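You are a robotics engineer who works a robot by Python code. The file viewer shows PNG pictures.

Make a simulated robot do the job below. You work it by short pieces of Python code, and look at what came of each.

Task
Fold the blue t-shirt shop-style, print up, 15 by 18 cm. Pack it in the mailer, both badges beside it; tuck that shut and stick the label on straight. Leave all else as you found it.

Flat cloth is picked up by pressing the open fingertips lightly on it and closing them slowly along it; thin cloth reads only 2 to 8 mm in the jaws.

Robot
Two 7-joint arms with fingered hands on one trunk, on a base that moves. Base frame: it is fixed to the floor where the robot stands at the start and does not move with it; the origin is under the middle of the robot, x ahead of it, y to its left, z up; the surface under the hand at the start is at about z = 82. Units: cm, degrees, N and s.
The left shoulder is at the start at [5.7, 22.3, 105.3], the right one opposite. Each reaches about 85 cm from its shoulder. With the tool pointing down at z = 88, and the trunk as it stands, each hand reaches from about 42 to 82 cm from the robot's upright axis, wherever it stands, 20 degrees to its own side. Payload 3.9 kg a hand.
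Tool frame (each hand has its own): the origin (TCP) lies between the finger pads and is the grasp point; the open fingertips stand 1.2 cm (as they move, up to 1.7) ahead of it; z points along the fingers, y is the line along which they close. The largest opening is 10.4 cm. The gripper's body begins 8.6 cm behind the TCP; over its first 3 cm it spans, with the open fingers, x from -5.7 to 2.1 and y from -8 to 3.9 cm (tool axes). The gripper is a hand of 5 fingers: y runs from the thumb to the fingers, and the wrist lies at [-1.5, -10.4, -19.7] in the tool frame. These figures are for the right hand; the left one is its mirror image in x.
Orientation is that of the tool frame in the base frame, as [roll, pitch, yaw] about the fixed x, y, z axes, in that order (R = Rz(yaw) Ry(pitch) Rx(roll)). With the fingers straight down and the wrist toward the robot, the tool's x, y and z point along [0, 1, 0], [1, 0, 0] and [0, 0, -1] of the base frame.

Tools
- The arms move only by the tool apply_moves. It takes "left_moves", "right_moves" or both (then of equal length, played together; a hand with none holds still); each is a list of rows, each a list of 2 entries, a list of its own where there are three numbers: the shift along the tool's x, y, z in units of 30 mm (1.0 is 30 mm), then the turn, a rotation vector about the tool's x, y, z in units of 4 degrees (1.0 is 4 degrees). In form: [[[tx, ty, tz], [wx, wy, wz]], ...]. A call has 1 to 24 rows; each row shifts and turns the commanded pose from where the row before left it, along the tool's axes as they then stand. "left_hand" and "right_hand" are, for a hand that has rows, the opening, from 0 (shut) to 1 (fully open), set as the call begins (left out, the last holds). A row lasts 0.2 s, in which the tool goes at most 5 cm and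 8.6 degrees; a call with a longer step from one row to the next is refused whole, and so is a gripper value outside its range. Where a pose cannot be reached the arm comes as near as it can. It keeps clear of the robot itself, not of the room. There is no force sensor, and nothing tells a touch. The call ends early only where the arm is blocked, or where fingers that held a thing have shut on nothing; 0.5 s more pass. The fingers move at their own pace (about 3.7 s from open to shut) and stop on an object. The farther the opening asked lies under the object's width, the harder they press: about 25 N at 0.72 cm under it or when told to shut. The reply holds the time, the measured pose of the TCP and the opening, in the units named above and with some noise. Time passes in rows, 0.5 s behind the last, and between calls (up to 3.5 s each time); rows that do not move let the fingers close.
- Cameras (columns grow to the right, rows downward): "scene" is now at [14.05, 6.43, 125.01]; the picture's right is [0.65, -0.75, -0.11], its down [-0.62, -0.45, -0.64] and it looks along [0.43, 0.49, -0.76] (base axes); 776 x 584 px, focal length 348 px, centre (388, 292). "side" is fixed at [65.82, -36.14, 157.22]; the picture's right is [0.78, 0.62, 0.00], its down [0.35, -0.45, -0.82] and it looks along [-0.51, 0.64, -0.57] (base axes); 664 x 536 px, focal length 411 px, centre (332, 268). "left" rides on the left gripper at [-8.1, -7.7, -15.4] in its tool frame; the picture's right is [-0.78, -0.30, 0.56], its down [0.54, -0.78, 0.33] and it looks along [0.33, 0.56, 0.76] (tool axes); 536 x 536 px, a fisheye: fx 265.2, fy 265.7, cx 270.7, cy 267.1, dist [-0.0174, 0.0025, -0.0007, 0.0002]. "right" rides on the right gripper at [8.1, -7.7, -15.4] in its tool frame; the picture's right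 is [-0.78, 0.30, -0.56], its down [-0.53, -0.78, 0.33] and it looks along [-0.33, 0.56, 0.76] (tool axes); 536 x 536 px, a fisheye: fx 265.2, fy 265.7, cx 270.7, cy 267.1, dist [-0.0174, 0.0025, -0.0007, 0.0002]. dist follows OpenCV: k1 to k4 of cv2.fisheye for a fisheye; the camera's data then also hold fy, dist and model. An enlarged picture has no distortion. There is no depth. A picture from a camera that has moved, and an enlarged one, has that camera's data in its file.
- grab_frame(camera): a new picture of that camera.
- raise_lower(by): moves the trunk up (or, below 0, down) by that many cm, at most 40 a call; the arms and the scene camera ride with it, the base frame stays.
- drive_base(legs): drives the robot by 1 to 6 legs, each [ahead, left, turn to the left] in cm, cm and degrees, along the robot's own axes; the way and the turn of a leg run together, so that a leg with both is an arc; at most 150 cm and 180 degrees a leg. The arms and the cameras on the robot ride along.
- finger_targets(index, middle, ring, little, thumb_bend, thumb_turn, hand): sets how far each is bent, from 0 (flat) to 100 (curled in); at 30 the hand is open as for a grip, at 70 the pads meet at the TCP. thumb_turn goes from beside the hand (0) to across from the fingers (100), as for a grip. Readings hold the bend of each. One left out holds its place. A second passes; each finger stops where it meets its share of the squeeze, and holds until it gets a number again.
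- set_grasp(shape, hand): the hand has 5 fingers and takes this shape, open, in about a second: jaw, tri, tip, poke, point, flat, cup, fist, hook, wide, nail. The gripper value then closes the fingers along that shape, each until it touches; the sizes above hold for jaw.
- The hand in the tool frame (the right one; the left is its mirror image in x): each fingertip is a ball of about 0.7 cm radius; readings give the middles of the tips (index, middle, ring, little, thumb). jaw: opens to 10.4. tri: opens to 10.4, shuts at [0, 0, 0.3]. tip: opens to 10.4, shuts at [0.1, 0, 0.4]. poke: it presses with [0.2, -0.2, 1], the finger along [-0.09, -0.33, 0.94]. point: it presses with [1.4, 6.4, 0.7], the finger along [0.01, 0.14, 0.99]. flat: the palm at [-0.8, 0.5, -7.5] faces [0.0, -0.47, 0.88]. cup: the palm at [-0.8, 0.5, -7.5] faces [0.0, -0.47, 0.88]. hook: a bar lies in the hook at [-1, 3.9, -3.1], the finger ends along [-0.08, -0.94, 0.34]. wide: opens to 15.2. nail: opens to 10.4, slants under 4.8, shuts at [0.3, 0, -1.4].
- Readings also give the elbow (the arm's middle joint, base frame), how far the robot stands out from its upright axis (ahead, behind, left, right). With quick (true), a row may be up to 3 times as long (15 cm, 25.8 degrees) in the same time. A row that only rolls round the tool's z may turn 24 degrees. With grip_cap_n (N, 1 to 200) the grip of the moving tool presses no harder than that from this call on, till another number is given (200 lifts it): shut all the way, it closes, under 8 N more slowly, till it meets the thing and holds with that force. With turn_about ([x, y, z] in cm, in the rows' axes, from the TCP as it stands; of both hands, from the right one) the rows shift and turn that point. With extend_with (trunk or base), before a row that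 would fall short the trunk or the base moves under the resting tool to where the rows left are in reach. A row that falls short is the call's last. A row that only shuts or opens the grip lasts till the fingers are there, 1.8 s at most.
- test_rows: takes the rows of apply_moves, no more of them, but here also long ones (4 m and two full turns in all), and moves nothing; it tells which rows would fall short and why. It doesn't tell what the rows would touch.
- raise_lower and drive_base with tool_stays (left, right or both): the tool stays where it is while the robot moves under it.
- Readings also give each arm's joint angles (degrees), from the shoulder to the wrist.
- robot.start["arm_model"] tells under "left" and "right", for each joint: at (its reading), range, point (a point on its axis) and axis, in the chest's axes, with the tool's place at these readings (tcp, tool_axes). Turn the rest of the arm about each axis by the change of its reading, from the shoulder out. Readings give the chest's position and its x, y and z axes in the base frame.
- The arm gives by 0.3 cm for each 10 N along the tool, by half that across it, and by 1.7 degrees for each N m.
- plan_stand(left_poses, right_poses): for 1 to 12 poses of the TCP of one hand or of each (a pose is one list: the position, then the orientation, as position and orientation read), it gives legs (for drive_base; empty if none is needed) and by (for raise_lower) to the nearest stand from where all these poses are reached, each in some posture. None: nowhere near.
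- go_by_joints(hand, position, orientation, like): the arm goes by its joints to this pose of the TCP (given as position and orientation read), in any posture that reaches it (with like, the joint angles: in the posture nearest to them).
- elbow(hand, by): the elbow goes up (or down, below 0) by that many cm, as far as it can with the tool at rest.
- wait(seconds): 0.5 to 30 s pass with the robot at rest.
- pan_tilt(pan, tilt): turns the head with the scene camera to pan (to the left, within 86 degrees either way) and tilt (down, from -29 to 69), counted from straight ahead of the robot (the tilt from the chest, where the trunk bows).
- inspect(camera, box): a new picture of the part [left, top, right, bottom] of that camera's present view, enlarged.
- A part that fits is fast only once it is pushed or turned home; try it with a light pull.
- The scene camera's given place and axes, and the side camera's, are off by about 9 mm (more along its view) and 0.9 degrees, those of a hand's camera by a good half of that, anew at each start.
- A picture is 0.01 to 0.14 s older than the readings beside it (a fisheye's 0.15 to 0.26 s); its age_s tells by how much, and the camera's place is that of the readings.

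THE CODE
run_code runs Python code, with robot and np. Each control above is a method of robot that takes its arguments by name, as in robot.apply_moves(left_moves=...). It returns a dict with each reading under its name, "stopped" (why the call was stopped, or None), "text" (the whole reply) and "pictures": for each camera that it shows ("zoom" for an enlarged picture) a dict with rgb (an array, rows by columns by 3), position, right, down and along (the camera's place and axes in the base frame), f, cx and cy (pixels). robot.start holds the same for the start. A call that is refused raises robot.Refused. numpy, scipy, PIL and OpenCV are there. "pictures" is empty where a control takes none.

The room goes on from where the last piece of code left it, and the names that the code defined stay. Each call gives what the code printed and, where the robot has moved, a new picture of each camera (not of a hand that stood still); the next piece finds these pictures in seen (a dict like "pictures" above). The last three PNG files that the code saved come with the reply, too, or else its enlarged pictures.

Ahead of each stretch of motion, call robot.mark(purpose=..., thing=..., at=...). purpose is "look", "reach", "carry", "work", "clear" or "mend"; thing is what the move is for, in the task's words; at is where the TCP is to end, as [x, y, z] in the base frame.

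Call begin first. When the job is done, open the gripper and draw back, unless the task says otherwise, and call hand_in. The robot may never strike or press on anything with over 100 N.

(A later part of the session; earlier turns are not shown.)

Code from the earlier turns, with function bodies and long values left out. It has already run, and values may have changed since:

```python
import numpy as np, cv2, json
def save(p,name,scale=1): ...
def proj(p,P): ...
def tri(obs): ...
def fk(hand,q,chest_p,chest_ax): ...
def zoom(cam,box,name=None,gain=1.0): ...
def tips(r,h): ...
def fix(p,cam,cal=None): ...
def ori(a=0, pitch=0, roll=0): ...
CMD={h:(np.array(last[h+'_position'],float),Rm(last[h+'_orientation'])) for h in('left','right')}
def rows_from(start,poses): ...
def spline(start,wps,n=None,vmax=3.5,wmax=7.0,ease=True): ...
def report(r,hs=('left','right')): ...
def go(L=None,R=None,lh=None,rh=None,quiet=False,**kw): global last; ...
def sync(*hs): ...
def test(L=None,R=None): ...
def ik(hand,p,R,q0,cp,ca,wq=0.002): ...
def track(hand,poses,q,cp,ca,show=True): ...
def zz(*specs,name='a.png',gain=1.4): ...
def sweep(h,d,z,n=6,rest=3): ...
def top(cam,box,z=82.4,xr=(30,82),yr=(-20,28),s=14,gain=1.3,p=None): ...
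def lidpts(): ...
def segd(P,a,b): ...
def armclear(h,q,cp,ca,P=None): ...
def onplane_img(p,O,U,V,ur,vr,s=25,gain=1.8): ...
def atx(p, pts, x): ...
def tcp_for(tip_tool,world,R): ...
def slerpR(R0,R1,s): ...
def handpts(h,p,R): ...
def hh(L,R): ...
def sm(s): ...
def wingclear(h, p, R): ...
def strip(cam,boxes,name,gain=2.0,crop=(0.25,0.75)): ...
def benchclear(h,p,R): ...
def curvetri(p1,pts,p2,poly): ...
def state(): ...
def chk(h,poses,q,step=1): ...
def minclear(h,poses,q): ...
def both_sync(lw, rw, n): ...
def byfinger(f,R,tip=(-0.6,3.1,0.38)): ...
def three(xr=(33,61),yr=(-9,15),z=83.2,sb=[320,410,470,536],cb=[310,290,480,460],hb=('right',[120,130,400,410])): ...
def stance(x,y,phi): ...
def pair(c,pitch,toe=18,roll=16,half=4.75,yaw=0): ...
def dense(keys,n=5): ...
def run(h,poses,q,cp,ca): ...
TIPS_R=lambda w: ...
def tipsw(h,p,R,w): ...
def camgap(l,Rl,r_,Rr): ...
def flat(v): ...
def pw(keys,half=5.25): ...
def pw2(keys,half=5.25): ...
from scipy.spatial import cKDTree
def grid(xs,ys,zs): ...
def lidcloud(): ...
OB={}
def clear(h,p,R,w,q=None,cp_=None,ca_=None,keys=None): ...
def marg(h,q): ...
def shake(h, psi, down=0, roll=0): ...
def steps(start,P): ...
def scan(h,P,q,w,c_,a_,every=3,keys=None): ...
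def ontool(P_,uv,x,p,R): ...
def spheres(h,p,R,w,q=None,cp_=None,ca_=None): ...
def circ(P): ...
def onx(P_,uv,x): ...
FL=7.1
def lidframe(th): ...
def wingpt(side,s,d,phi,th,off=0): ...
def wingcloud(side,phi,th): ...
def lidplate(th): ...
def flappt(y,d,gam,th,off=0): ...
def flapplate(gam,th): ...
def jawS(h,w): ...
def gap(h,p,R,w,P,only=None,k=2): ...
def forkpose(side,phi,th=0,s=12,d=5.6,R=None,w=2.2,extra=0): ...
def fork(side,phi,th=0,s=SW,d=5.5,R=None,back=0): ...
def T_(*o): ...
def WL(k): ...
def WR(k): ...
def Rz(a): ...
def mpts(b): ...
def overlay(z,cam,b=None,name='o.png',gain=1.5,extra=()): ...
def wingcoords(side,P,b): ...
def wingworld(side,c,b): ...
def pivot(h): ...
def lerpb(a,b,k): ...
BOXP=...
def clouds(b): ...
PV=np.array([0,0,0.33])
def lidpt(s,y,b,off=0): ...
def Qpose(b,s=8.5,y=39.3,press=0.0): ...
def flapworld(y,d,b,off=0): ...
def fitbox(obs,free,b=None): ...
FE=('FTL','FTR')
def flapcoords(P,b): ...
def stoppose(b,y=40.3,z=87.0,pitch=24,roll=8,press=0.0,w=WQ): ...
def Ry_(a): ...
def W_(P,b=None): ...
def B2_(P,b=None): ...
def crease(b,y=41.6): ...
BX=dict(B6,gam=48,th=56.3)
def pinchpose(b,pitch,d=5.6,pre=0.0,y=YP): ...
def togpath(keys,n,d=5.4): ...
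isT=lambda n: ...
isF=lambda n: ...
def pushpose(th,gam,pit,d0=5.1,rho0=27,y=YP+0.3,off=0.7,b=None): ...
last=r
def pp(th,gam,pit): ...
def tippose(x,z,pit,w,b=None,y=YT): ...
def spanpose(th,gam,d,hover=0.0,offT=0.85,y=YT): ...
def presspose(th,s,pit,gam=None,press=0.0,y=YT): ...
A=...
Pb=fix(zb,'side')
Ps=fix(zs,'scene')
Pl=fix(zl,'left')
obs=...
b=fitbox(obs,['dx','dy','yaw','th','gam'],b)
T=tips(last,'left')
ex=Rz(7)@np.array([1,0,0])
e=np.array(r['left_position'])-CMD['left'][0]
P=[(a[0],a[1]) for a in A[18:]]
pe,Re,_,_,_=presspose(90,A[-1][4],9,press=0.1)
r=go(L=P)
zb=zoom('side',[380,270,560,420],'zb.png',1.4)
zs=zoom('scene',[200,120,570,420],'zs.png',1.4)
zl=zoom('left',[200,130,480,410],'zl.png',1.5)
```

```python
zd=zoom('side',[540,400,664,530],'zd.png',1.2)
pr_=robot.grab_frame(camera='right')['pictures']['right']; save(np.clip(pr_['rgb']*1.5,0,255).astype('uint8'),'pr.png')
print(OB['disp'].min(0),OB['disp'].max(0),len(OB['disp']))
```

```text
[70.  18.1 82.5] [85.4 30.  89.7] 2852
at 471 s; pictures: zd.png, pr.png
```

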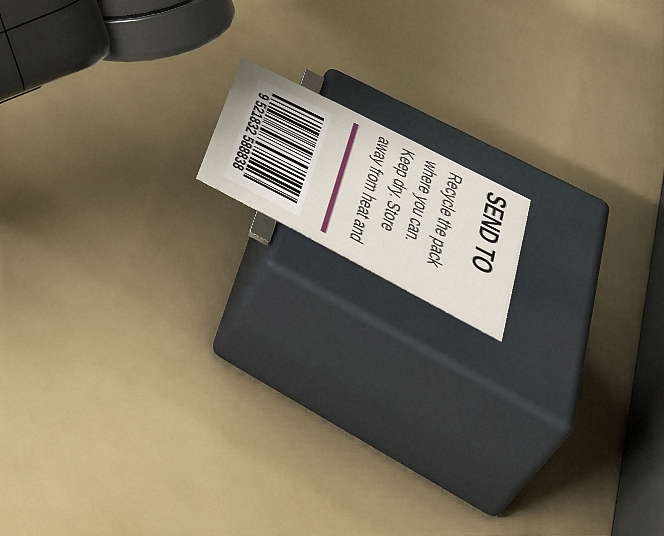

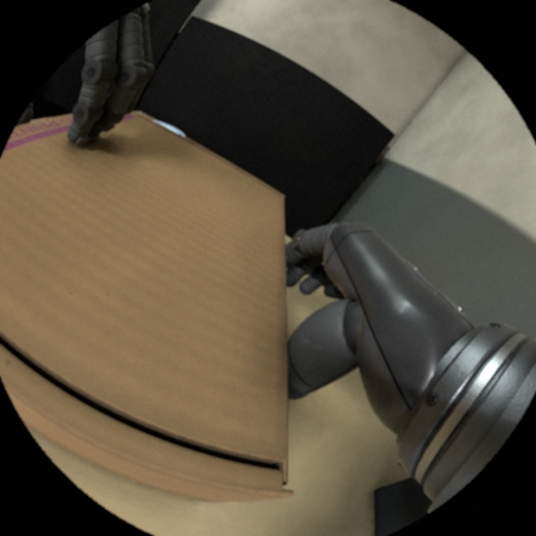

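```python
Pb=fix(zb,'side'); Ps=fix(zs,'scene'); Pl=fix(zl,'left')
obs=[(Pb,'FRb',(81,357)),(Pb,'FRt',(92,269)),(Pb,'BLt',(538,147)),
     (Ps,'FRb',(420,436)),(Ps,'FRt',(419,367)),(Ps,'BRt',(553,207)),(Ps,'FLt',(146,241)),(Ps,'FLb',(170,306)),(Ps,'BLt',(305,118)),
     (Pl,'FRt',(401,213)),(Pl,'FRb',(406,293))]
b=fitbox(obs,['dx','dy','yaw'],dict(BX,th=90,gam=90)); BX.update(b)
SB=np.vstack([W_(BOXP,BX),W_(lidplate(90),BX)])
TABF=grid(np.arange(30.7,88,.7),np.arange(-16.6,64,.7),[82.05])
DISP=np.vstack([grid([72.6],np.arange(18.1,29.7,.3),np.arange(82.2,89.7,.3)),grid(np.arange(72.6,86,.3),np.arange(18.1,29.7,.3),[89.6]),grid(np.arange(71.9,72.7,.2),np.arange(19.0,28.8,.3),[89.3,89.6])])
cp,ca,qL,qR=state()
pG=np.array([70.55,23.7,89.7])
for a,pit,ro in [(0,48,0),(0,52,10),(0,55,15),(0,58,18),(0,60,20),(0,62,22),(0,62,30),(10,60,10),(10,62,14),(20,63,5),(0,65,25)]:
    R=ori(a,pit,ro); out=[]
    for dp in ([0,0,0],[-3.5,-.5,0.5],[-5,0,3]):
        p=pG+dp; out.append(gap('right',p,R,2.5,SB,k=1)[0])
    best=None
    for q0 in (qR,np.array([30,20,-10,90,20,-20,-60.]),np.array([40,50,-40,90,60,-30,-60.])):
        q,e=ik('right',pG,R,q0,cp,ca)
        print('      ',q.round(),round(e,2),marg('right',q),fk('right',q,cp,ca)[2][3].round()) if (a,pit,ro)==(0,60,20) else None
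    print((a,pit,ro),out,gap('right',pG,R,2.5,TABF,k=1),gap('right',pG,R,0.2,DISP,k=3))
```

```text
{'dx': 1.24, 'dy': -1.31, 'yaw': 6.85, 'th': 90.0, 'pl': 91.0, 'pr': 90.77, 'gam': 90.0, 'tilt': 0.0}
[('FRb', 0.08), ('FRt', 0.13), ('BLt', 0.01), ('FRb', 0.22), ('FRt', 0.43), ('BRt', 0.13), ('FLt', 0.32), ('FLb', 0.02), ('BLt', 0.2), ('FRt', 0.14), ('FRb', 0.15)]
(0, 48, 0) [('wrist', 1.0), ('wrist', 1.5), ('th12', 2.9)] [('th00', 5.1)] [('mi00', -0.2), ('ix00', -0.2), ('ri00', 0.2)]
(0, 52, 10) [('cam', 1.3), ('cam', 1.8), ('th12', 3.2)] [('th00', 5.0)] [('mi00', -0.3), ('ri00', -0.2), ('ix00', -0.0)]
(0, 55, 15) [('cam', 0.5), ('cam', 1.0), ('th12', 3.3)] [('th10', 4.9)] [('ri00', -0.4), ('mi00', -0.3), ('ix00', 0.1)]
(0, 58, 18) [('cam', -0.4), ('cam', 0.1), ('cam', 2.6)] [('wrist', 3.6)] [('ri00', -0.5), ('mi00', -0.3), ('ix00', 0.2)]
       [  39.   -5.  -14.   87.  116.   37. -114.] 0.0 18 [32. -6. 78.]
       [ 38. -22.   5.  88. -69. -21.  51.] 0.01 1 [26.  0. 79.]
       [ 43.   6. -27.  88. -58. -49.  74.] 0.01 29 [ 37. -10.  79.]
(0, 60, 20) [('cam', -1.0), ('cam', -0.5), ('cam', 1.9)] [('wrist', 2.7)] [('ri00', -0.5), ('mi00', -0.3), ('li00', 0.0)]
(0, 62, 22) [('cam', -1.7), ('cam', -1.2), ('cam', 1.3)] [('wrist', 1.8)] [('ri00', -0.5), ('mi00', -0.3), ('li00', -0.1)]
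(0, 62, 30) [('cam', 0.4), ('cam', 0.6), ('cam', 1.8)] [('wrist', 1.2)] [('ri00', -0.7), ('li00', -0.6), ('mi00', -0.4)]
(10, 60, 10) [('cam', -1.4), ('cam', -0.9), ('cam', 1.6)] [('wrist', 3.3)] [('ri00', -0.3), ('mi00', -0.3), ('ix00', 0.2)]
(10, 62, 14) [('cam', -1.2), ('cam', -0.9), ('cam', 1.1)] [('wrist', 2.3)] [('ri00', -0.4), ('mi00', -0.3), ('li00', 0.1)]
(20, 63, 5) [('cam', -0.6), ('cam', -0.6), ('cam', 0.5)] [('wrist', 2.3)] [('mi00', -0.2), ('ri00', -0.2), ('ix00', 0.3)]
(0, 65, 25) [('cam', -1.3), ('cam', -1.2), ('cam', 0.3)] [('wrist', 0.6)] [('ri00', -0.5), ('mi00', -0.3), ('li00', -0.2)]
at 471 s; pictures: none, as the robot has not moved
```

```python
cp,ca,qL,qR=state(); UP=np.array([0,0,14.]); cpU=cp+UP
RG=ori(0,55,19); PVG=np.array([70.85,23.7,90.25]); pG=PVG-RG@PV
pPre=pG+np.array([-4.0,-0.6,0.4])
s0=(CMD['right'][0]+[0.9,0,0.6]+UP,CMD['right'][1])
Pm=spline(s0,[(np.array([63.5,28.5,96.0]),slerpR(s0[1],RG,0.62)),(pPre,RG)])
def armclear(h,q,c_,a_):
    J=fk(h,q,c_,a_)[2]; e,w=J[3],J[5]; pts=np.array([e+(w-e)*k for k in np.linspace(0,1,8)]); rr=np.linspace(6,4.6,8)
    return round(float((cKDTree(np.vstack([SB,TABF,DISP])).query(pts)[0]-rr).min()),1),e.round()
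q=qR
for p,R in Pm[1::2]+[(pG,RG),(pG+[-3,0,2.5],RG),(pG+[-8,0,7],RG)]:
    q,e=ik('right',p,R,q,cpU,ca); print(p.round(1),q.round(),round(e,2),marg('right',q),armclear('right',q,cpU,ca),gap('right',p,R,3,SB,k=1),gap('right',p,R,3,DISP,k=1))
print('place')
for pit in (60,66,70,74):
    R=ori(BX['yaw'],pit,19); t=90-pit; p=W_([42.3,39.8,90.35+10.2*np.sin(np.radians(t))],BX)-R@PV
    q,e=ik('right',p,R,q,cpU,ca); print(pit,p.round(1),q.round(),round(e,2),marg('right',q),armclear('right',q,cpU,ca),gap('right',p,R,1,SB,k=3),gap('right',p,R,1,TABF,k=1))
```

```text
[ 60.   38.1 100. ] [ 76.  10. -44.  49.  88. -51. -42.] 0.0 33 (19.1, array([ 47.,  -5., 107.])) [('th00', 7.9)] [('th10', 15.5)]
[60.7 35.7 99.4] [ 67.  17. -43.  68.  72. -41. -23.] 0.0 40 (15.3, array([ 47., -10., 103.])) [('th00', 7.2)] [('th01', 14.2)]
[61.5 33.3 98.5] [ 56.  18. -35.  81.  47. -38.  -5.] 0.0 41 (10.5, array([ 44., -12.,  99.])) [('th00', 6.3)] [('li00', 12.3)]
[62.4 31.  97.4] [ 45.  12. -25.  88.  23. -38.   5.] 0.0 35 (5.8, array([ 39., -12.,  94.])) [('th01', 5.3)] [('ri00', 10.4)]
[63.4 28.8 96.2] [ 36.   2. -16.  92.   3. -35.  10.] 0.0 25 (2.5, array([ 33., -10.,  91.])) [('th10', 4.1)] [('ri00', 8.7)]
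[64.4 26.7 94.7] [ 29. -10.  -5.  92. -16. -26.  12.] 0.0 13 (2.5, array([26., -7., 89.])) [('th10', 3.3)] [('ri00', 7.1)]
[65.5 24.7 92.8] [ 26. -22.   5.  88. -47. -14.  31.] 0.0 1 (4.7, array([21., -3., 91.])) [('th11', 3.5)] [('ri00', 5.1)]
[66.4 23.3 91.2] [ 26. -14.  -5.  83. -87. -26.  81.] 0.0 9 (2.8, array([24., -6., 89.])) [('cam', 2.2)] [('ri00', 3.6)]
[70.6 23.6 90.4] [ 33. -11.  -6.  73. -91. -29.  92.] 0.0 12 (2.8, array([28., -5., 90.])) [('cam', 1.4)] [('ri00', 1.2)]
[67.6 23.6 92.9] [ 29. -14.  -6.  82. -85. -29.  80.] 0.0 9 (3.2, array([25., -5., 90.])) [('cam', 3.9)] [('ri00', 4.3)]
[62.6 23.6 97.4] [ 24. -19. -10.  95. -76. -33.  64.] 0.0 4 (5.4, array([21., -4., 90.])) [('th02', 5.4)] [('ri00', 10.8)]
place
60 [43.3 38.  95.6] [ 26. -22. -45.  76. -96. -60.  89.] 0.0 1 (8.0, array([20., -2., 91.])) [('th10', 2.9), ('th02', 3.0), ('th11', 3.2)] [('wrist', 10.5)]
66 [43.3 38.  94.6] [  28.  -20.  -48.   70. -101.  -63.   97.] 0.0 3 (6.7, array([21., -2., 91.])) [('th10', 1.6), ('th11', 1.8), ('th02', 1.9)] [('wrist', 7.7)]
70 [43.3 38.  93.9] [  29.  -18.  -50.   66. -104.  -65.  102.] 0.0 5 (6.1, array([22., -3., 91.])) [('th10', 0.8), ('th22', 0.8), ('th11', 0.9)] [('wrist', 5.9)]
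74 [43.3 38.  93.2] [  31.  -18.  -52.   62. -108.  -68.  106.] 0.0 5 (4.5, array([23., -2., 91.])) [('th22', -0.4), ('th21', -0.2), ('thenar', -0.2)] [('wrist', 4.1)]
at 471 s; pictures: none, as the robot has not moved
```

```python
L=[(CMD['left'][0]+np.array([-0.1,0,1.6])*k,CMD['left'][1]) for k in (0.4,1)]
R=[(CMD['right'][0]+np.array([1.0,-0.3,0.8])*k,CMD['right'][1]) for k in (0.5,1)]
robot.mark(purpose='clear',thing='mailer',at=[round(float(v),1) for v in R[-1][0]+[0,0,15]])
r=go(L=L,R=R,quiet=True)
r=robot.raise_lower(by=15); last=r; sync('left','right'); report(r)
print(r['chest position'],r['chest axes'],r['trunk travel left (down, up)'])
zb=zoom('side',[380,270,560,420],'zb.png',1.4)
```

```text
t 474.0 stopped: None
  left [ 37.84  37.46 107.06] err [0. 0. 0.] [0. 0. 0.] open 5.46 bend [49.0, 49.0, 49.0, 49.0, 50.0, 100.0] elbow [0.3, 43.4, 107.3] q [58.3, 33.9, -37.1, 108.1, 50.4, -84.5, 21.1]
     tips [[41.5, 37.34, 107.22], [41.11, 39.01, 107.17], [40.92, 40.49, 107.57], [40.7, 42.18, 108.85], [34.43, 37.0, 106.2]]
  right [ 59.08  38.43 107.2 ] err [0. 0. 0.] [0. 0. 0.] open 7.29 bend [41.0, 41.0, 41.0, 41.0, 43.0, 99.0] elbow [40.6, 0.2, 120.1] q [86.1, -4.7, -19.3, 8.4, 78.7, -61.6, -69.6]
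     tips [[57.99, 42.4, 109.01], [59.63, 42.71, 109.0], [61.36, 42.85, 109.17], [62.88, 42.39, 110.43], [59.54, 34.66, 104.82]]
[-0.04, -4.98, 121.02] [[0.8201, 0.5719, -0.0204], [-0.572, 0.8202, -0.0008], [0.0163, 0.0123, 0.9998]] [-32.5, 6.6]
at 474 s; pictures: scene, right, left, side, zb.png
```

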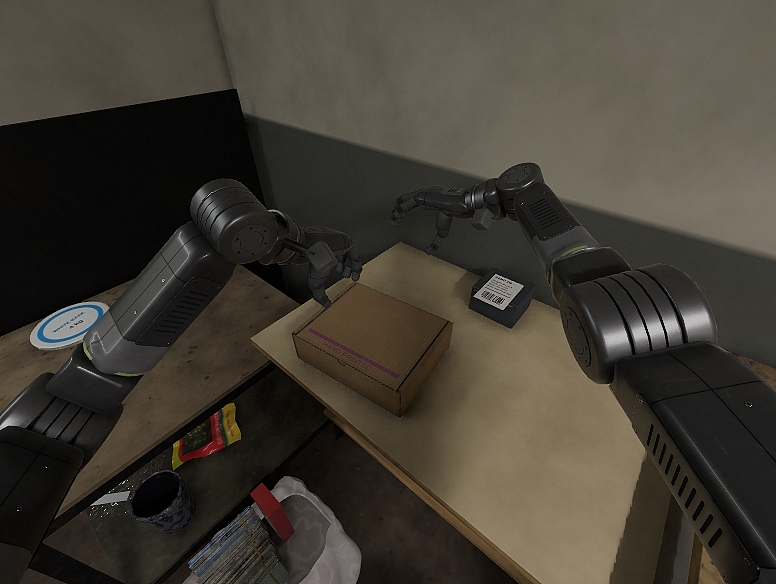

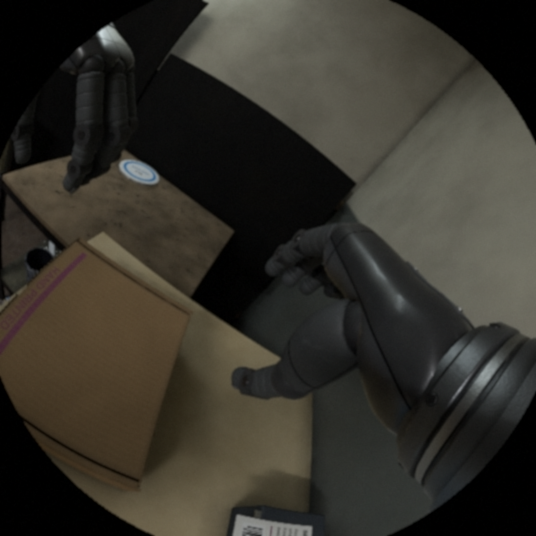

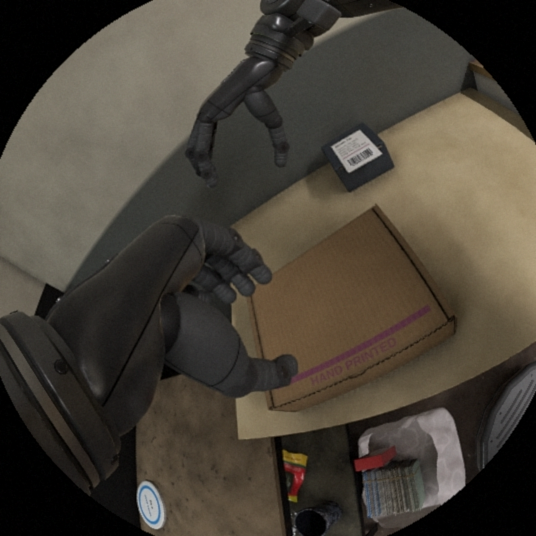

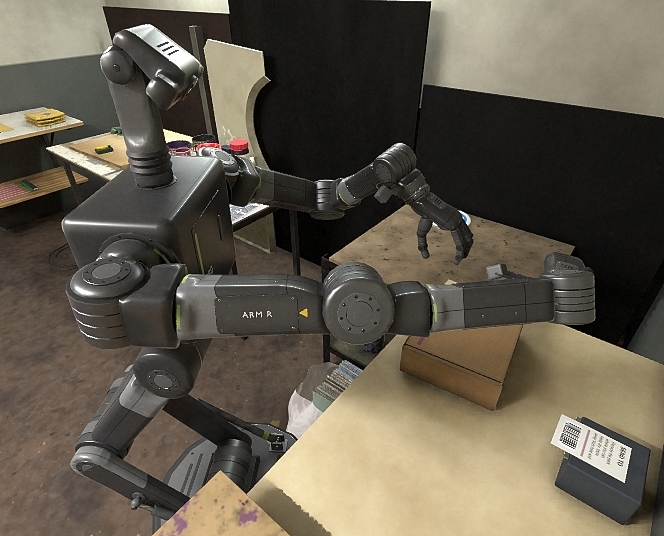

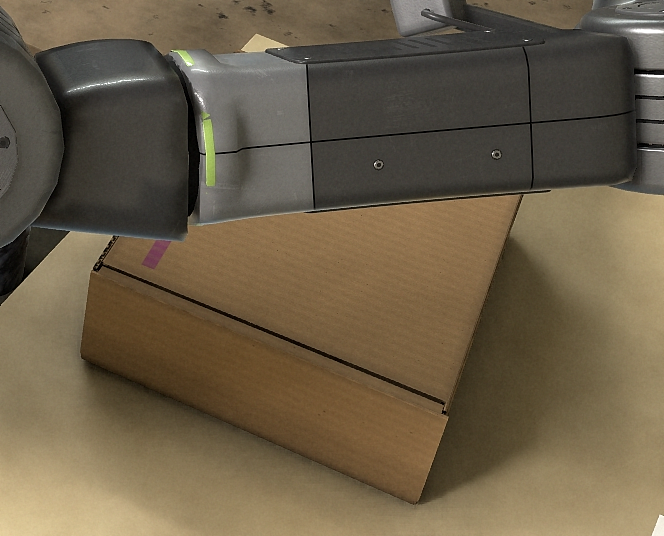

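```python
zs=zoom('scene',[280,275,470,420],'zs.png',1.6)
zd2=zoom('scene',[455,258,545,330],'zd2.png',1.3)
zd3=zoom('left',[315,115,405,205],'zd3.png',1.3)
```

```text
at 474 s; pictures: zs.png, zd2.png, zd3.png
```

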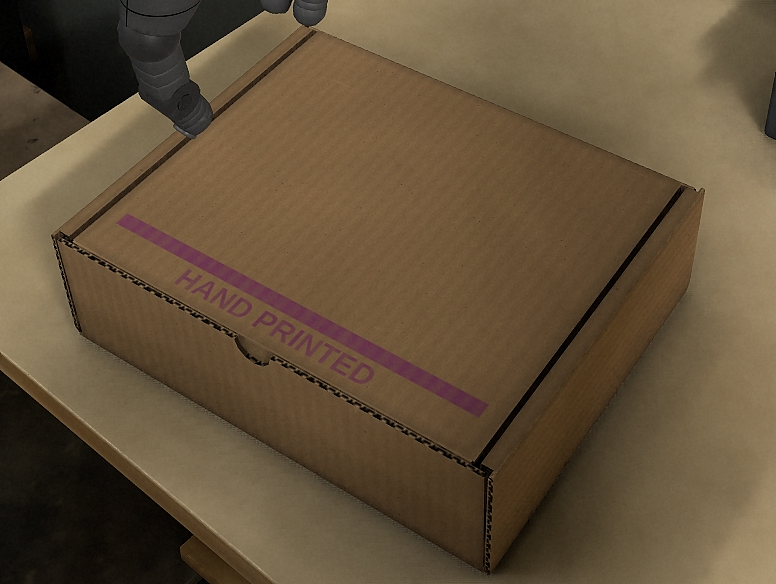

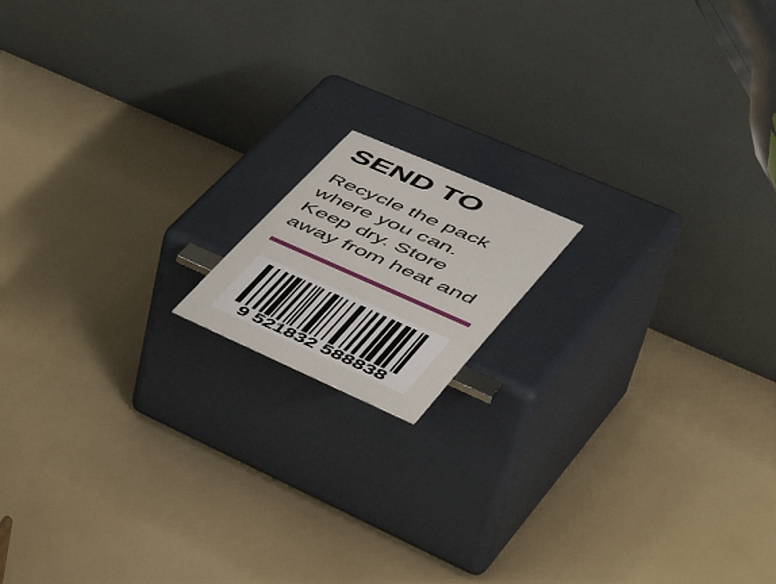

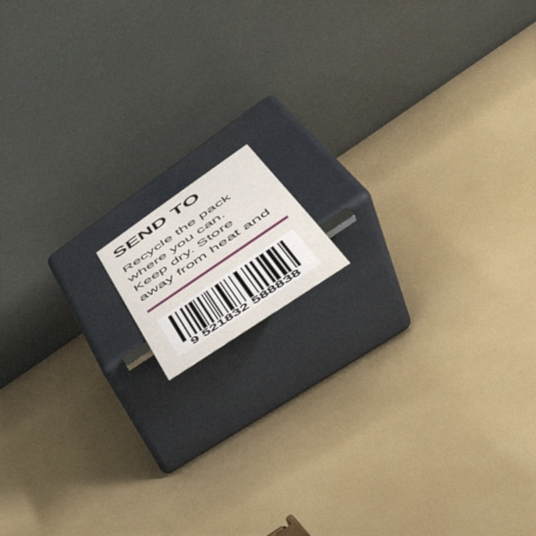

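```python
D1,D2,D3=fix(zd,'side'),fix(zd2,'scene'),fix(zd3,'left')
pts=dict(NL=[(241,59),(172,313),(169,380)],NR=[(196,179),(415,424),(350,265)],FL_=[(531,197),(352,130),(96,251)],FR_=[(502,341),(583,226),(248,144)],barR=[(249,234),(491,397),(355,217)],barL=[(305,70),(177,257),(128,367)])
LAB={}
for k,v in pts.items():
    X,res=tri(list(zip((D1,D2,D3),v))); LAB[k]=X; print(k,X,res)
cp,ca,qL,qR=state()
for pr in ('NL','NR'),('FL_','FR_'),('NL','FL_'),('NR','FR_'): d=LAB[pr[1]]-LAB[pr[0]]; print(pr,np.linalg.norm(d).round(2),np.degrees(np.arctan2(d[1],d[0])).round(1))
Pm=spline(CMD['right'],[(np.array([63.0,28.0,98.0]),slerpR(CMD['right'][1],RG,0.62)),(pPre,RG)])
q=qR
for p,R in Pm[1::2]+[(pG,RG),(pG+[-3,0,2.5],RG),(pG+[-8,0,7],RG)]:
    q,e=ik('right',p,R,q,cp,ca); print(p.round(1),q.round(),round(e,2),marg('right',q),armclear('right',q,cp,ca),gap('right',p,R,3,SB,k=1),gap('right',p,R,3,DISP,k=1))
for pit in (60,66,70,72):
    R=ori(BX['yaw'],pit,19); t=90-pit; p=W_([42.3,39.8,90.35+10.2*np.sin(np.radians(t))],BX)-R@PV
    q,e=ik('right',p,R,q,cp,ca); print(pit,p.round(1),q.round(),round(e,2),marg('right',q),armclear('right',q,cp,ca),gap('right',p,R,1,SB,k=3))
print(len(Pm),robot.test_rows(right_moves=rows_from(CMD['right'],Pm+[(pG,RG)]))['text'][:400])
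```

```text
NL [70.04 27.85 89.5 ] [0.12 0.07 0.13]
NR [70.08 20.28 89.46] [0.09 0.11 0.12]
FL_ [81.39 27.89 89.73] [0.04 0.1  0.11]
FR_ [81.47 20.3  89.6 ] [0.06 0.09 0.1 ]
barR [72.52 19.1  89.43] [0.12 0.09 0.11]
barL [72.46 29.03 89.48] [0.1  0.06 0.1 ]
('NL', 'NR') 7.57 -89.7
('FL_', 'FR_') 7.59 -89.4
('NL', 'FL_') 11.35 0.2
('NR', 'FR_') 11.39 0.1
[ 59.4  37.3 106.4] [ 72.   1. -22.  38.  72. -59. -52.] 0.0 24 (23.8, array([ 42.,  -3., 112.])) [('th00', 14.1)] [('th01', 20.1)]
[ 60.1  34.9 104.7] [ 59.   5. -22.  60.  61. -52. -36.] 0.0 28 (16.9, array([ 41.,  -7., 105.])) [('th00', 12.2)] [('th00', 17.8)]
[ 60.9  32.6 102.7] [ 48.   5. -18.  73.  45. -45. -24.] 0.0 28 (11.8, array([ 38.,  -9., 100.])) [('th00', 10.1)] [('th00', 15.5)]
[ 61.8  30.3 100.5] [ 38.   1. -12.  81.  27. -39. -16.] 0.0 24 (7.9, array([33., -9., 96.])) [('th00', 8.0)] [('th00', 13.3)]
[62.9 28.2 98.3] [ 31.  -8.  -3.  84.  11. -31. -13.] 0.0 15 (6.0, array([28., -7., 94.])) [('th02', 5.9)] [('ri00', 10.9)]
[64.  26.3 95.9] [ 26. -19.   7.  82.  -2. -19. -14.] 0.0 4 (7.6, array([22., -4., 94.])) [('th10', 4.2)] [('ri00', 8.4)]
[65.3 24.5 93.3] [ 25. -22.  10.  76. -66.  -9.  49.] 0.02 1 (7.2, array([21., -3., 94.])) [('th11', 3.8)] [('ri00', 5.7)]
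[66.4 23.2 91.2] [ 26. -11.  -7.  69. -95. -29.  96.] 0.0 12 (5.2, array([25., -7., 93.])) [('cam', 2.3)] [('ri00', 3.7)]
[70.6 23.6 90.4] [ 34.  -8.  -9.  55. -99. -32. 108.] 0.0 15 (5.4, array([29., -6., 95.])) [('cam', 1.4)] [('ri00', 1.2)]
[67.6 23.6 92.9] [ 29. -12.  -7.  67. -94. -30.  94.] 0.0 11 (5.9, array([26., -6., 94.])) [('cam', 3.9)] [('ri00', 4.3)]
[62.6 23.6 97.4] [ 22. -18.  -7.  83. -84. -31.  75.] 0.0 5 (7.5, array([21., -5., 93.])) [('th02', 5.4)] [('ri00', 10.8)]
60 [43.3 38.  95.6] [ 25. -22. -43.  64. -94. -60.  97.] 0.0 1 (10.1, array([19., -2., 94.])) [('th10', 2.9), ('th02', 3.0), ('th11', 3.2)]
66 [43.3 38.  94.6] [  27.  -20.  -47.   58. -100.  -63.  105.] 0.0 3 (8.0, array([21., -2., 94.])) [('th10', 1.6), ('th11', 1.8), ('th02', 1.9)]
70 [43.3 38.  93.9] [  29.  -20.  -49.   53. -103.  -66.  110.] 0.0 3 (6.2, array([21., -2., 95.])) [('th10', 0.8), ('th22', 0.8), ('th11', 0.9)]
72 [43.3 38.  93.6] [  30.  -20.  -50.   50. -105.  -68.  113.] 0.0 3 (5.3, array([22., -2., 95.])) [('th22', 0.2), ('th21', 0.4), ('thenar', 0.4)]
17 every row is in reach
right fingertips at the last pose, as now bent (base frame): [[73.2, 24.2, 94.2], [73.6, 22.6, 93.8], [73.9, 20.9, 93.7], [73.1, 19.0, 94.3], [68.1, 23.6, 86.7]]
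at 474 s; pictures: scene, side
```

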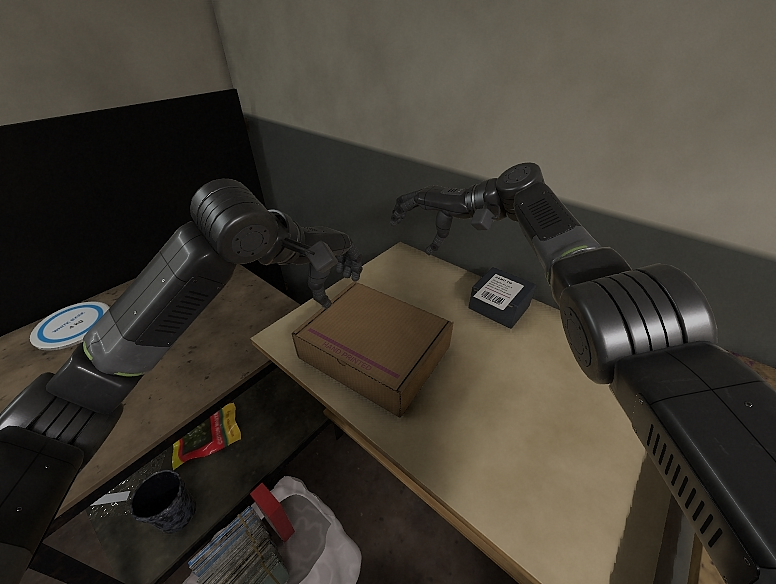

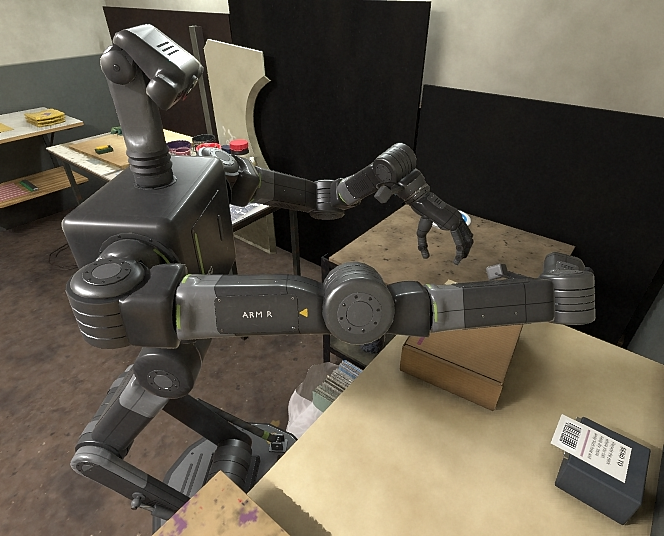

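```python
DISP=DISP+[0.55,0.15,-0.1]
PVG=np.array([71.4,23.95,90.1]); pG=PVG-RG@PV; pPre=pG+np.array([-4.2,-0.5,0.3])
Pm=spline(CMD['right'],[(np.array([62.5,29.0,101.0]),slerpR(CMD['right'][1],RG,0.6)),(np.array([65.0,24.3,95.0]),RG),(pPre,RG)])
print(len(Pm),[gap('right',p,R,3.4,SB,k=1)[0][1] for p,R in Pm])
robot.mark(purpose='reach',thing='label',at=[round(float(v),1) for v in pPre])
r=go(R=Pm,rh=3.4/10.4)
zr=zoom('right',[130,190,350,410],'zr.png',1.5)
zd=zoom('side',[500,370,664,500],'zd.png',1.2)
```

```text
19 [14.6, 14.3, 13.8, 13.1, 12.4, 11.6, 10.9, 10.1, 9.3, 8.5, 7.6, 6.8, 6.1, 5.3, 4.5, 3.8, 3.6, 2.4, 1.5]
t 478.9 stopped: None
  right [66.87 23.29 90.74] err [-0.07 -0.05  0.16] [ 0.   0.  -0.2] open 3.45 bend [57.0, 57.0, 57.0, 57.0, 57.0, 100.0] elbow [29.6, -10.2, 93.5] q [30.4, -0.6, -25.5, 65.2, -80.8, -43.2, 101.2]
     tips [[68.41, 23.97, 92.67], [68.87, 22.4, 92.24], [69.02, 20.8, 92.18], [68.56, 18.87, 92.84], [65.67, 23.47, 88.61]]
at 479 s; pictures: scene, right, side, zr.png, zd.png
```

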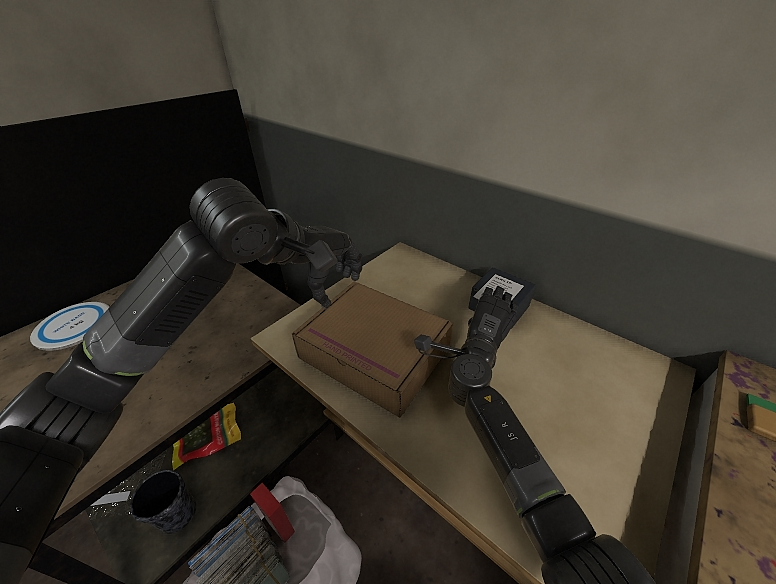

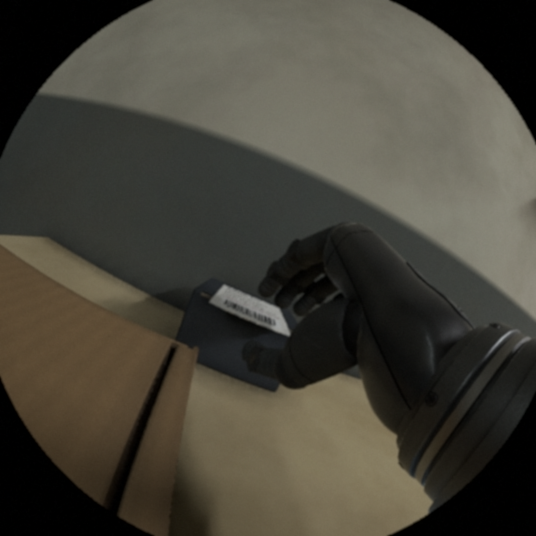

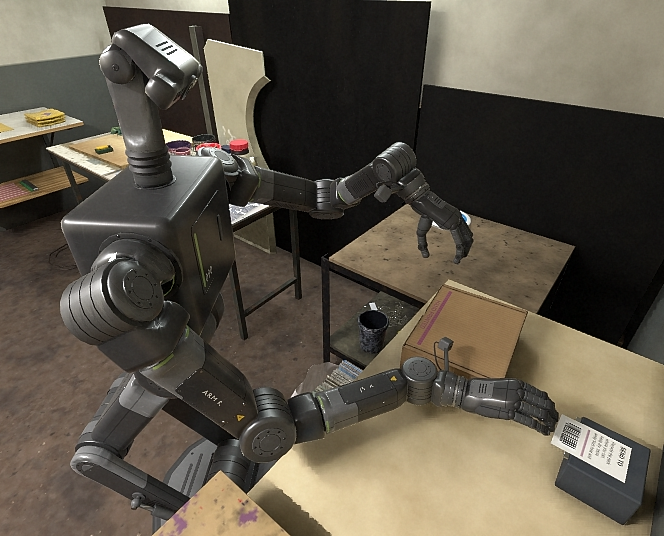

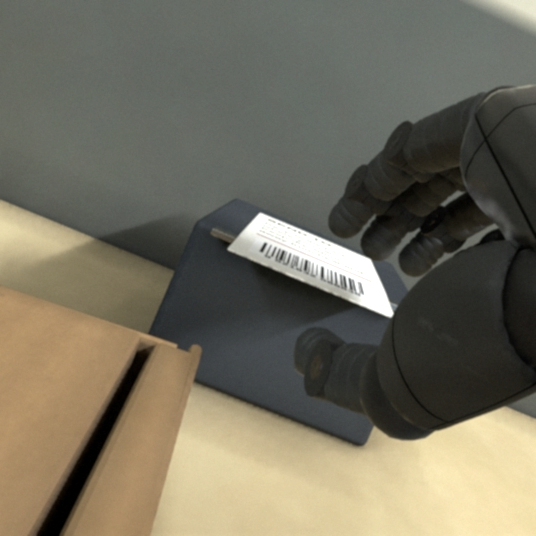

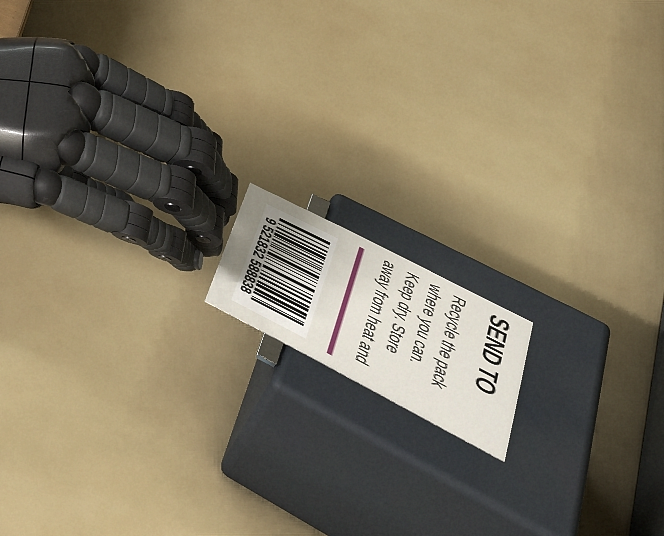

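```python
DR=fix(zr,'right'); D1=fix(zd,'side')
print(tri([(DR,(228,249)),(D1,(248,182))]), tri([(DR,(392,317)),(D1,(205,301))]), tri([(DR,(210,233)),(D1,(314,194))]))
for k,v in LAB.items(): print(k,np.array(proj(DR,v)).ravel()[:2].round())
print([np.array(proj(DR,t)).ravel()[:2].round() for t in tips(last,'right')])
print([np.array(proj(D1,t)).ravel()[:2].round() for t in tips(last,'right')])
```

```text
(array([69.9 , 27.83, 89.5 ]), array([0., 0.])) (array([70.02, 20.36, 89.41]), array([0.03, 0.03])) (array([72.48, 29.13, 89.29]), array([0.08, 0.08]))
NL [228. 248.]
NR [394. 317.]
FL_ [260. 210.]
FR_ [370. 258.]
barR [409. 310.]
barL [213. 229.]
[array([347., 220.]), array([378., 243.]), array([413., 259.]), array([466., 265.]), array([317., 347.])]
[array([212., 179.]), array([210., 215.]), array([203., 243.]), array([184., 260.]), array([121., 209.])]
at 479 s; pictures: none, as the robot has not moved
```

```python
PVG=np.array([71.4,24.05,89.9]); pG=PVG-RG@PV
P=spline(CMD['right'],[(np.array([68.6,23.65,90.05]),RG),(pG,RG)],n=5)
print([gap('right',p,R,3.4,SB,k=1) for p,R in P],gap('right',pG,RG,0.1,DISP,k=3),gap('right',pG,RG,0.1,DISP,isT,k=1))
robot.mark(purpose='reach',thing='label',at=[round(float(v),1) for v in pG])
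r=go(R=P,quiet=True)
r=go(R=[CMD['right']],rh=0.0,grip_cap_n=12)
zr=zoom('right',[170,210,350,390],'zr.png',1.5)
zd=zoom('side',[500,370,664,500],'zd.png',1.2)
```

```text
[[('cam', 1.3)], [('cam', 1.0)], [('cam', 1.0)], [('cam', 1.0)], [('cam', 1.0)]] [('ri00', -0.2), ('mi00', -0.0), ('li00', 0.4)] [('th00', 0.6)]
t 482.6 stopped: None
  right [70.99 23.94 90.49] err [-0.15 -0.    0.41] [-0.1 -0.3 -0.1] open 0.0 bend [71.0, 70.0, 70.0, 72.0, 70.0, 100.0] elbow [32.6, -8.5, 96.0] q [37.9, 0.1, -26.3, 52.8, -83.8, -41.1, 109.9]
     tips [[71.25, 24.53, 90.71], [72.01, 23.03, 90.44], [72.15, 21.26, 90.58], [71.28, 19.63, 90.48], [70.8, 24.06, 89.78]]
at 483 s; pictures: scene, right, side, zr.png, zd.png
```

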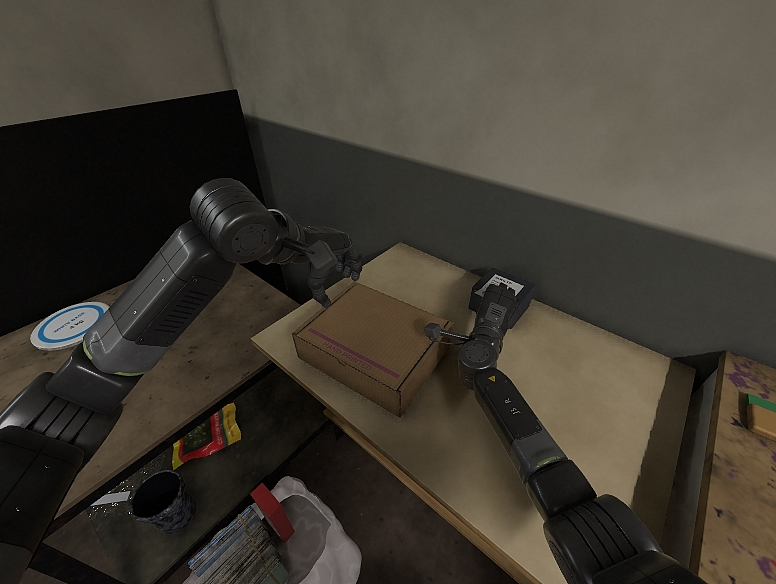

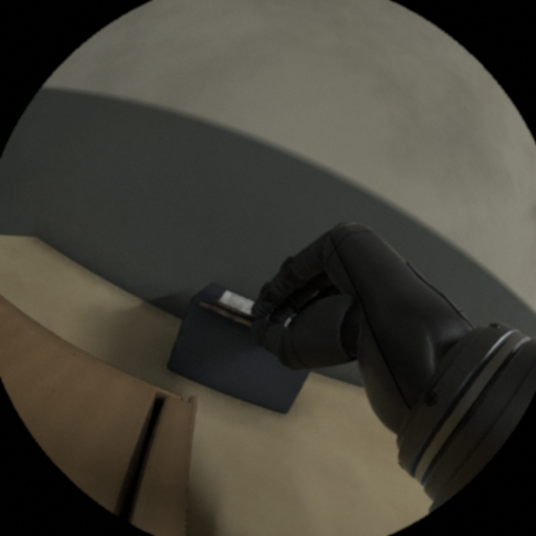

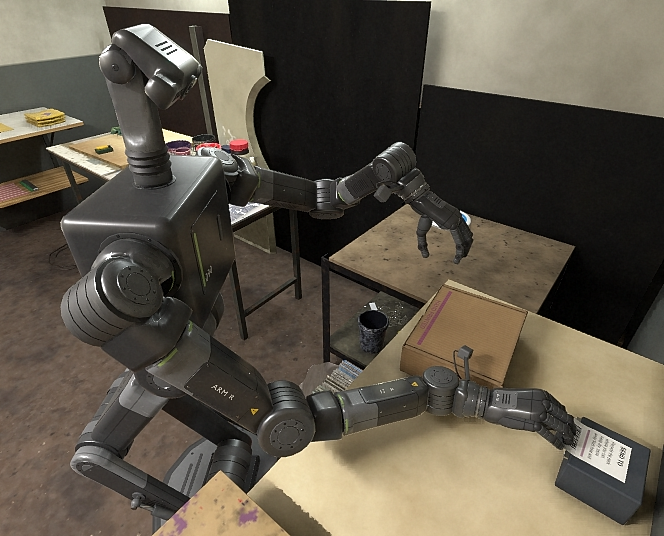

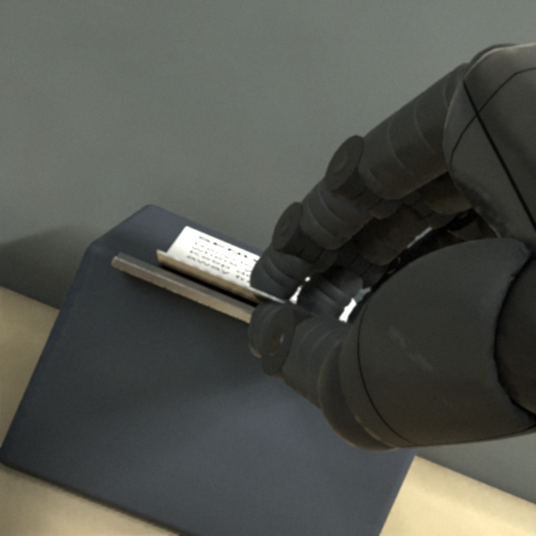

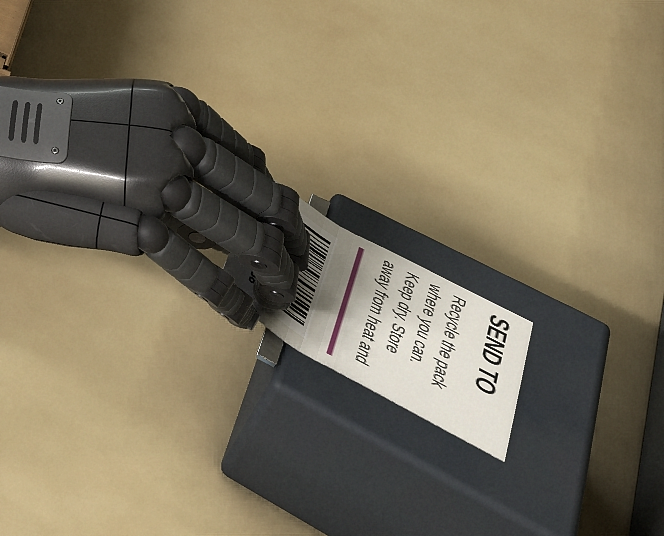

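```python
p0=CMD['right'][0].copy()
P=[(p0+np.array(d),RG) for d in ([0.05,0,0.55],[0.3,0,1.15],[0.65,0,1.8],[1.0,0,2.45],[1.35,0,3.1])]
robot.mark(purpose='work',thing='label',at=[round(float(v),1) for v in P[-1][0]])
r=go(R=P)
zr=zoom('right',[170,230,350,410],'zr.png',1.5)
zd=zoom('side',[520,370,664,500],'zd.png',1.2)
zd3=zoom('left',[315,105,415,205],'zd3.png',1.3)
```

```text
t 484.1 stopped: None
  right [72.4  23.88 93.28] err [-0.09 -0.06  0.1 ] [ 0.   0.1 -0.1] open 0.0 bend [71.0, 71.0, 71.0, 72.0, 70.0, 100.0] elbow [33.2, -8.3, 96.5] q [39.3, 0.3, -23.7, 55.6, -79.1, -39.1, 102.9]
     tips [[72.88, 24.59, 93.53], [73.19, 23.11, 93.25], [73.43, 21.29, 93.25], [72.69, 19.57, 93.26], [72.19, 23.96, 92.7]]
at 484 s; pictures: scene, right, side, zr.png, zd.png, zd3.png
```

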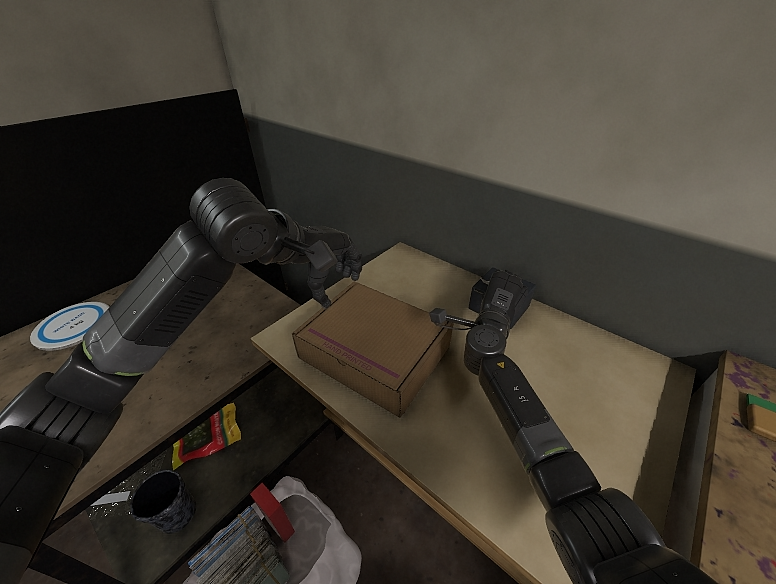

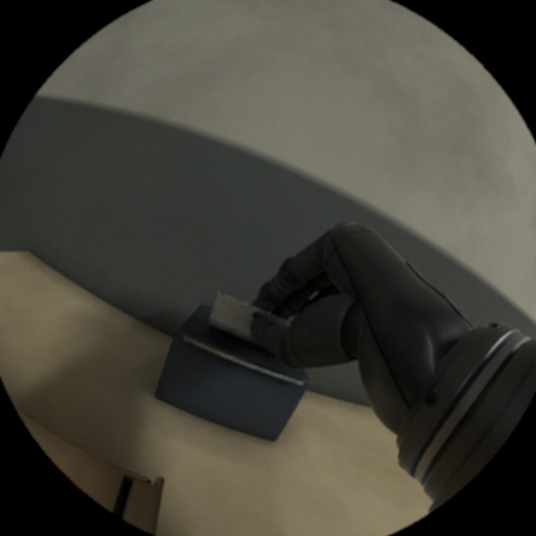

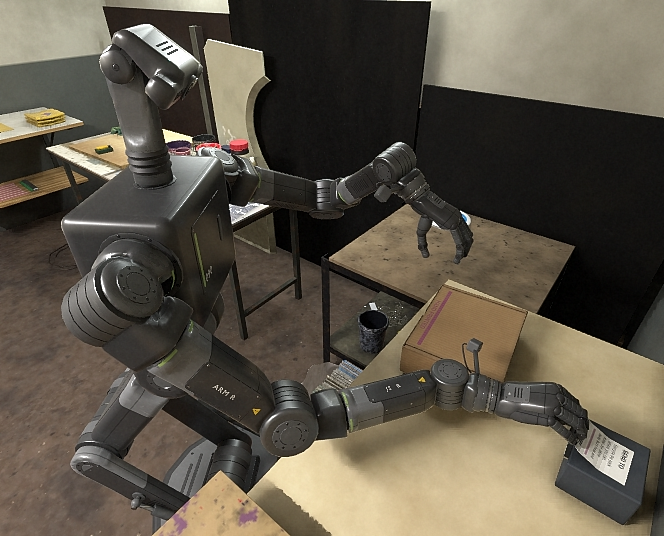

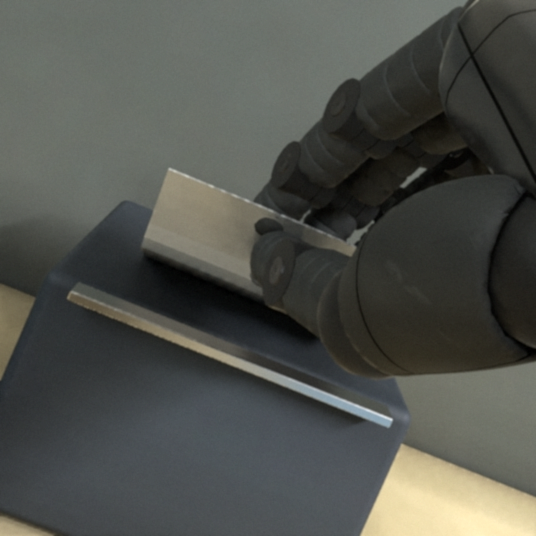

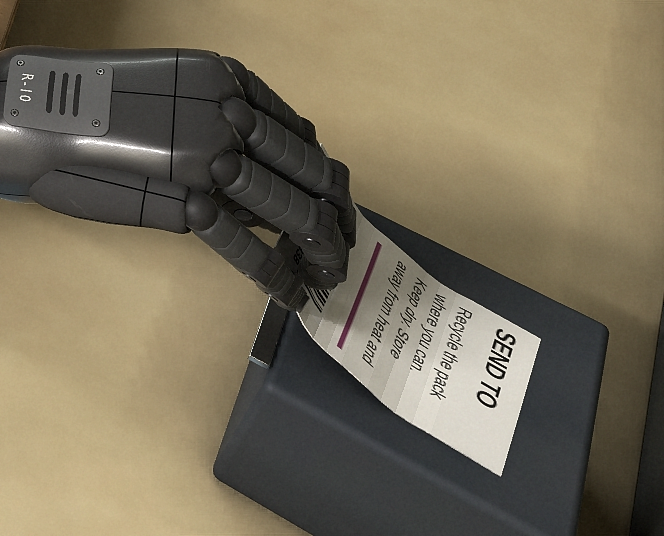

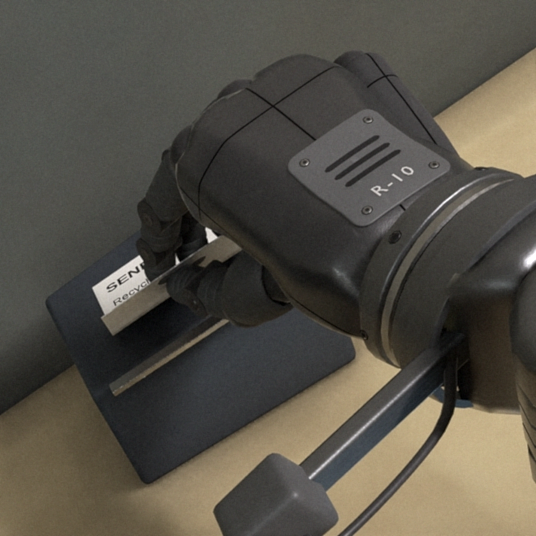

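```python
p0=CMD['right'][0].copy()
P=[(p0+np.array(d),RG) for d in ([0.35,0,0.7],[0.7,0,1.4],[1.05,0,2.1],[1.35,0,2.85],[1.55,0,3.7],[1.55,0,4.7],[1.2,0.1,5.8],[0.6,0.3,6.8])]
robot.mark(purpose='work',thing='label',at=[round(float(v),1) for v in P[-1][0]])
r=go(R=P)
zr=zoom('right',[160,240,360,440],'zr.png',1.5)
zd=zoom('side',[520,350,664,500],'zd.png',1.2)
zd3=zoom('left',[305,85,425,205],'zd3.png',1.3)
```

```text
t 486.3 stopped: None
  right [ 72.92  24.14 100.11] err [-0.17 -0.1   0.13] [ 0.   0.1 -0.2] open 0.0 bend [71.0, 71.0, 71.0, 72.0, 70.0, 100.0] elbow [34.5, -8.2, 97.6] q [41.9, 1.5, -23.3, 64.6, -64.6, -41.2, 86.1]
     tips [[73.27, 24.66, 100.4], [73.71, 23.37, 100.08], [73.95, 21.55, 100.08], [73.21, 19.83, 100.09], [72.6, 24.15, 99.42]]
at 486 s; pictures: scene, right, side, zr.png, zd.png, zd3.png
```

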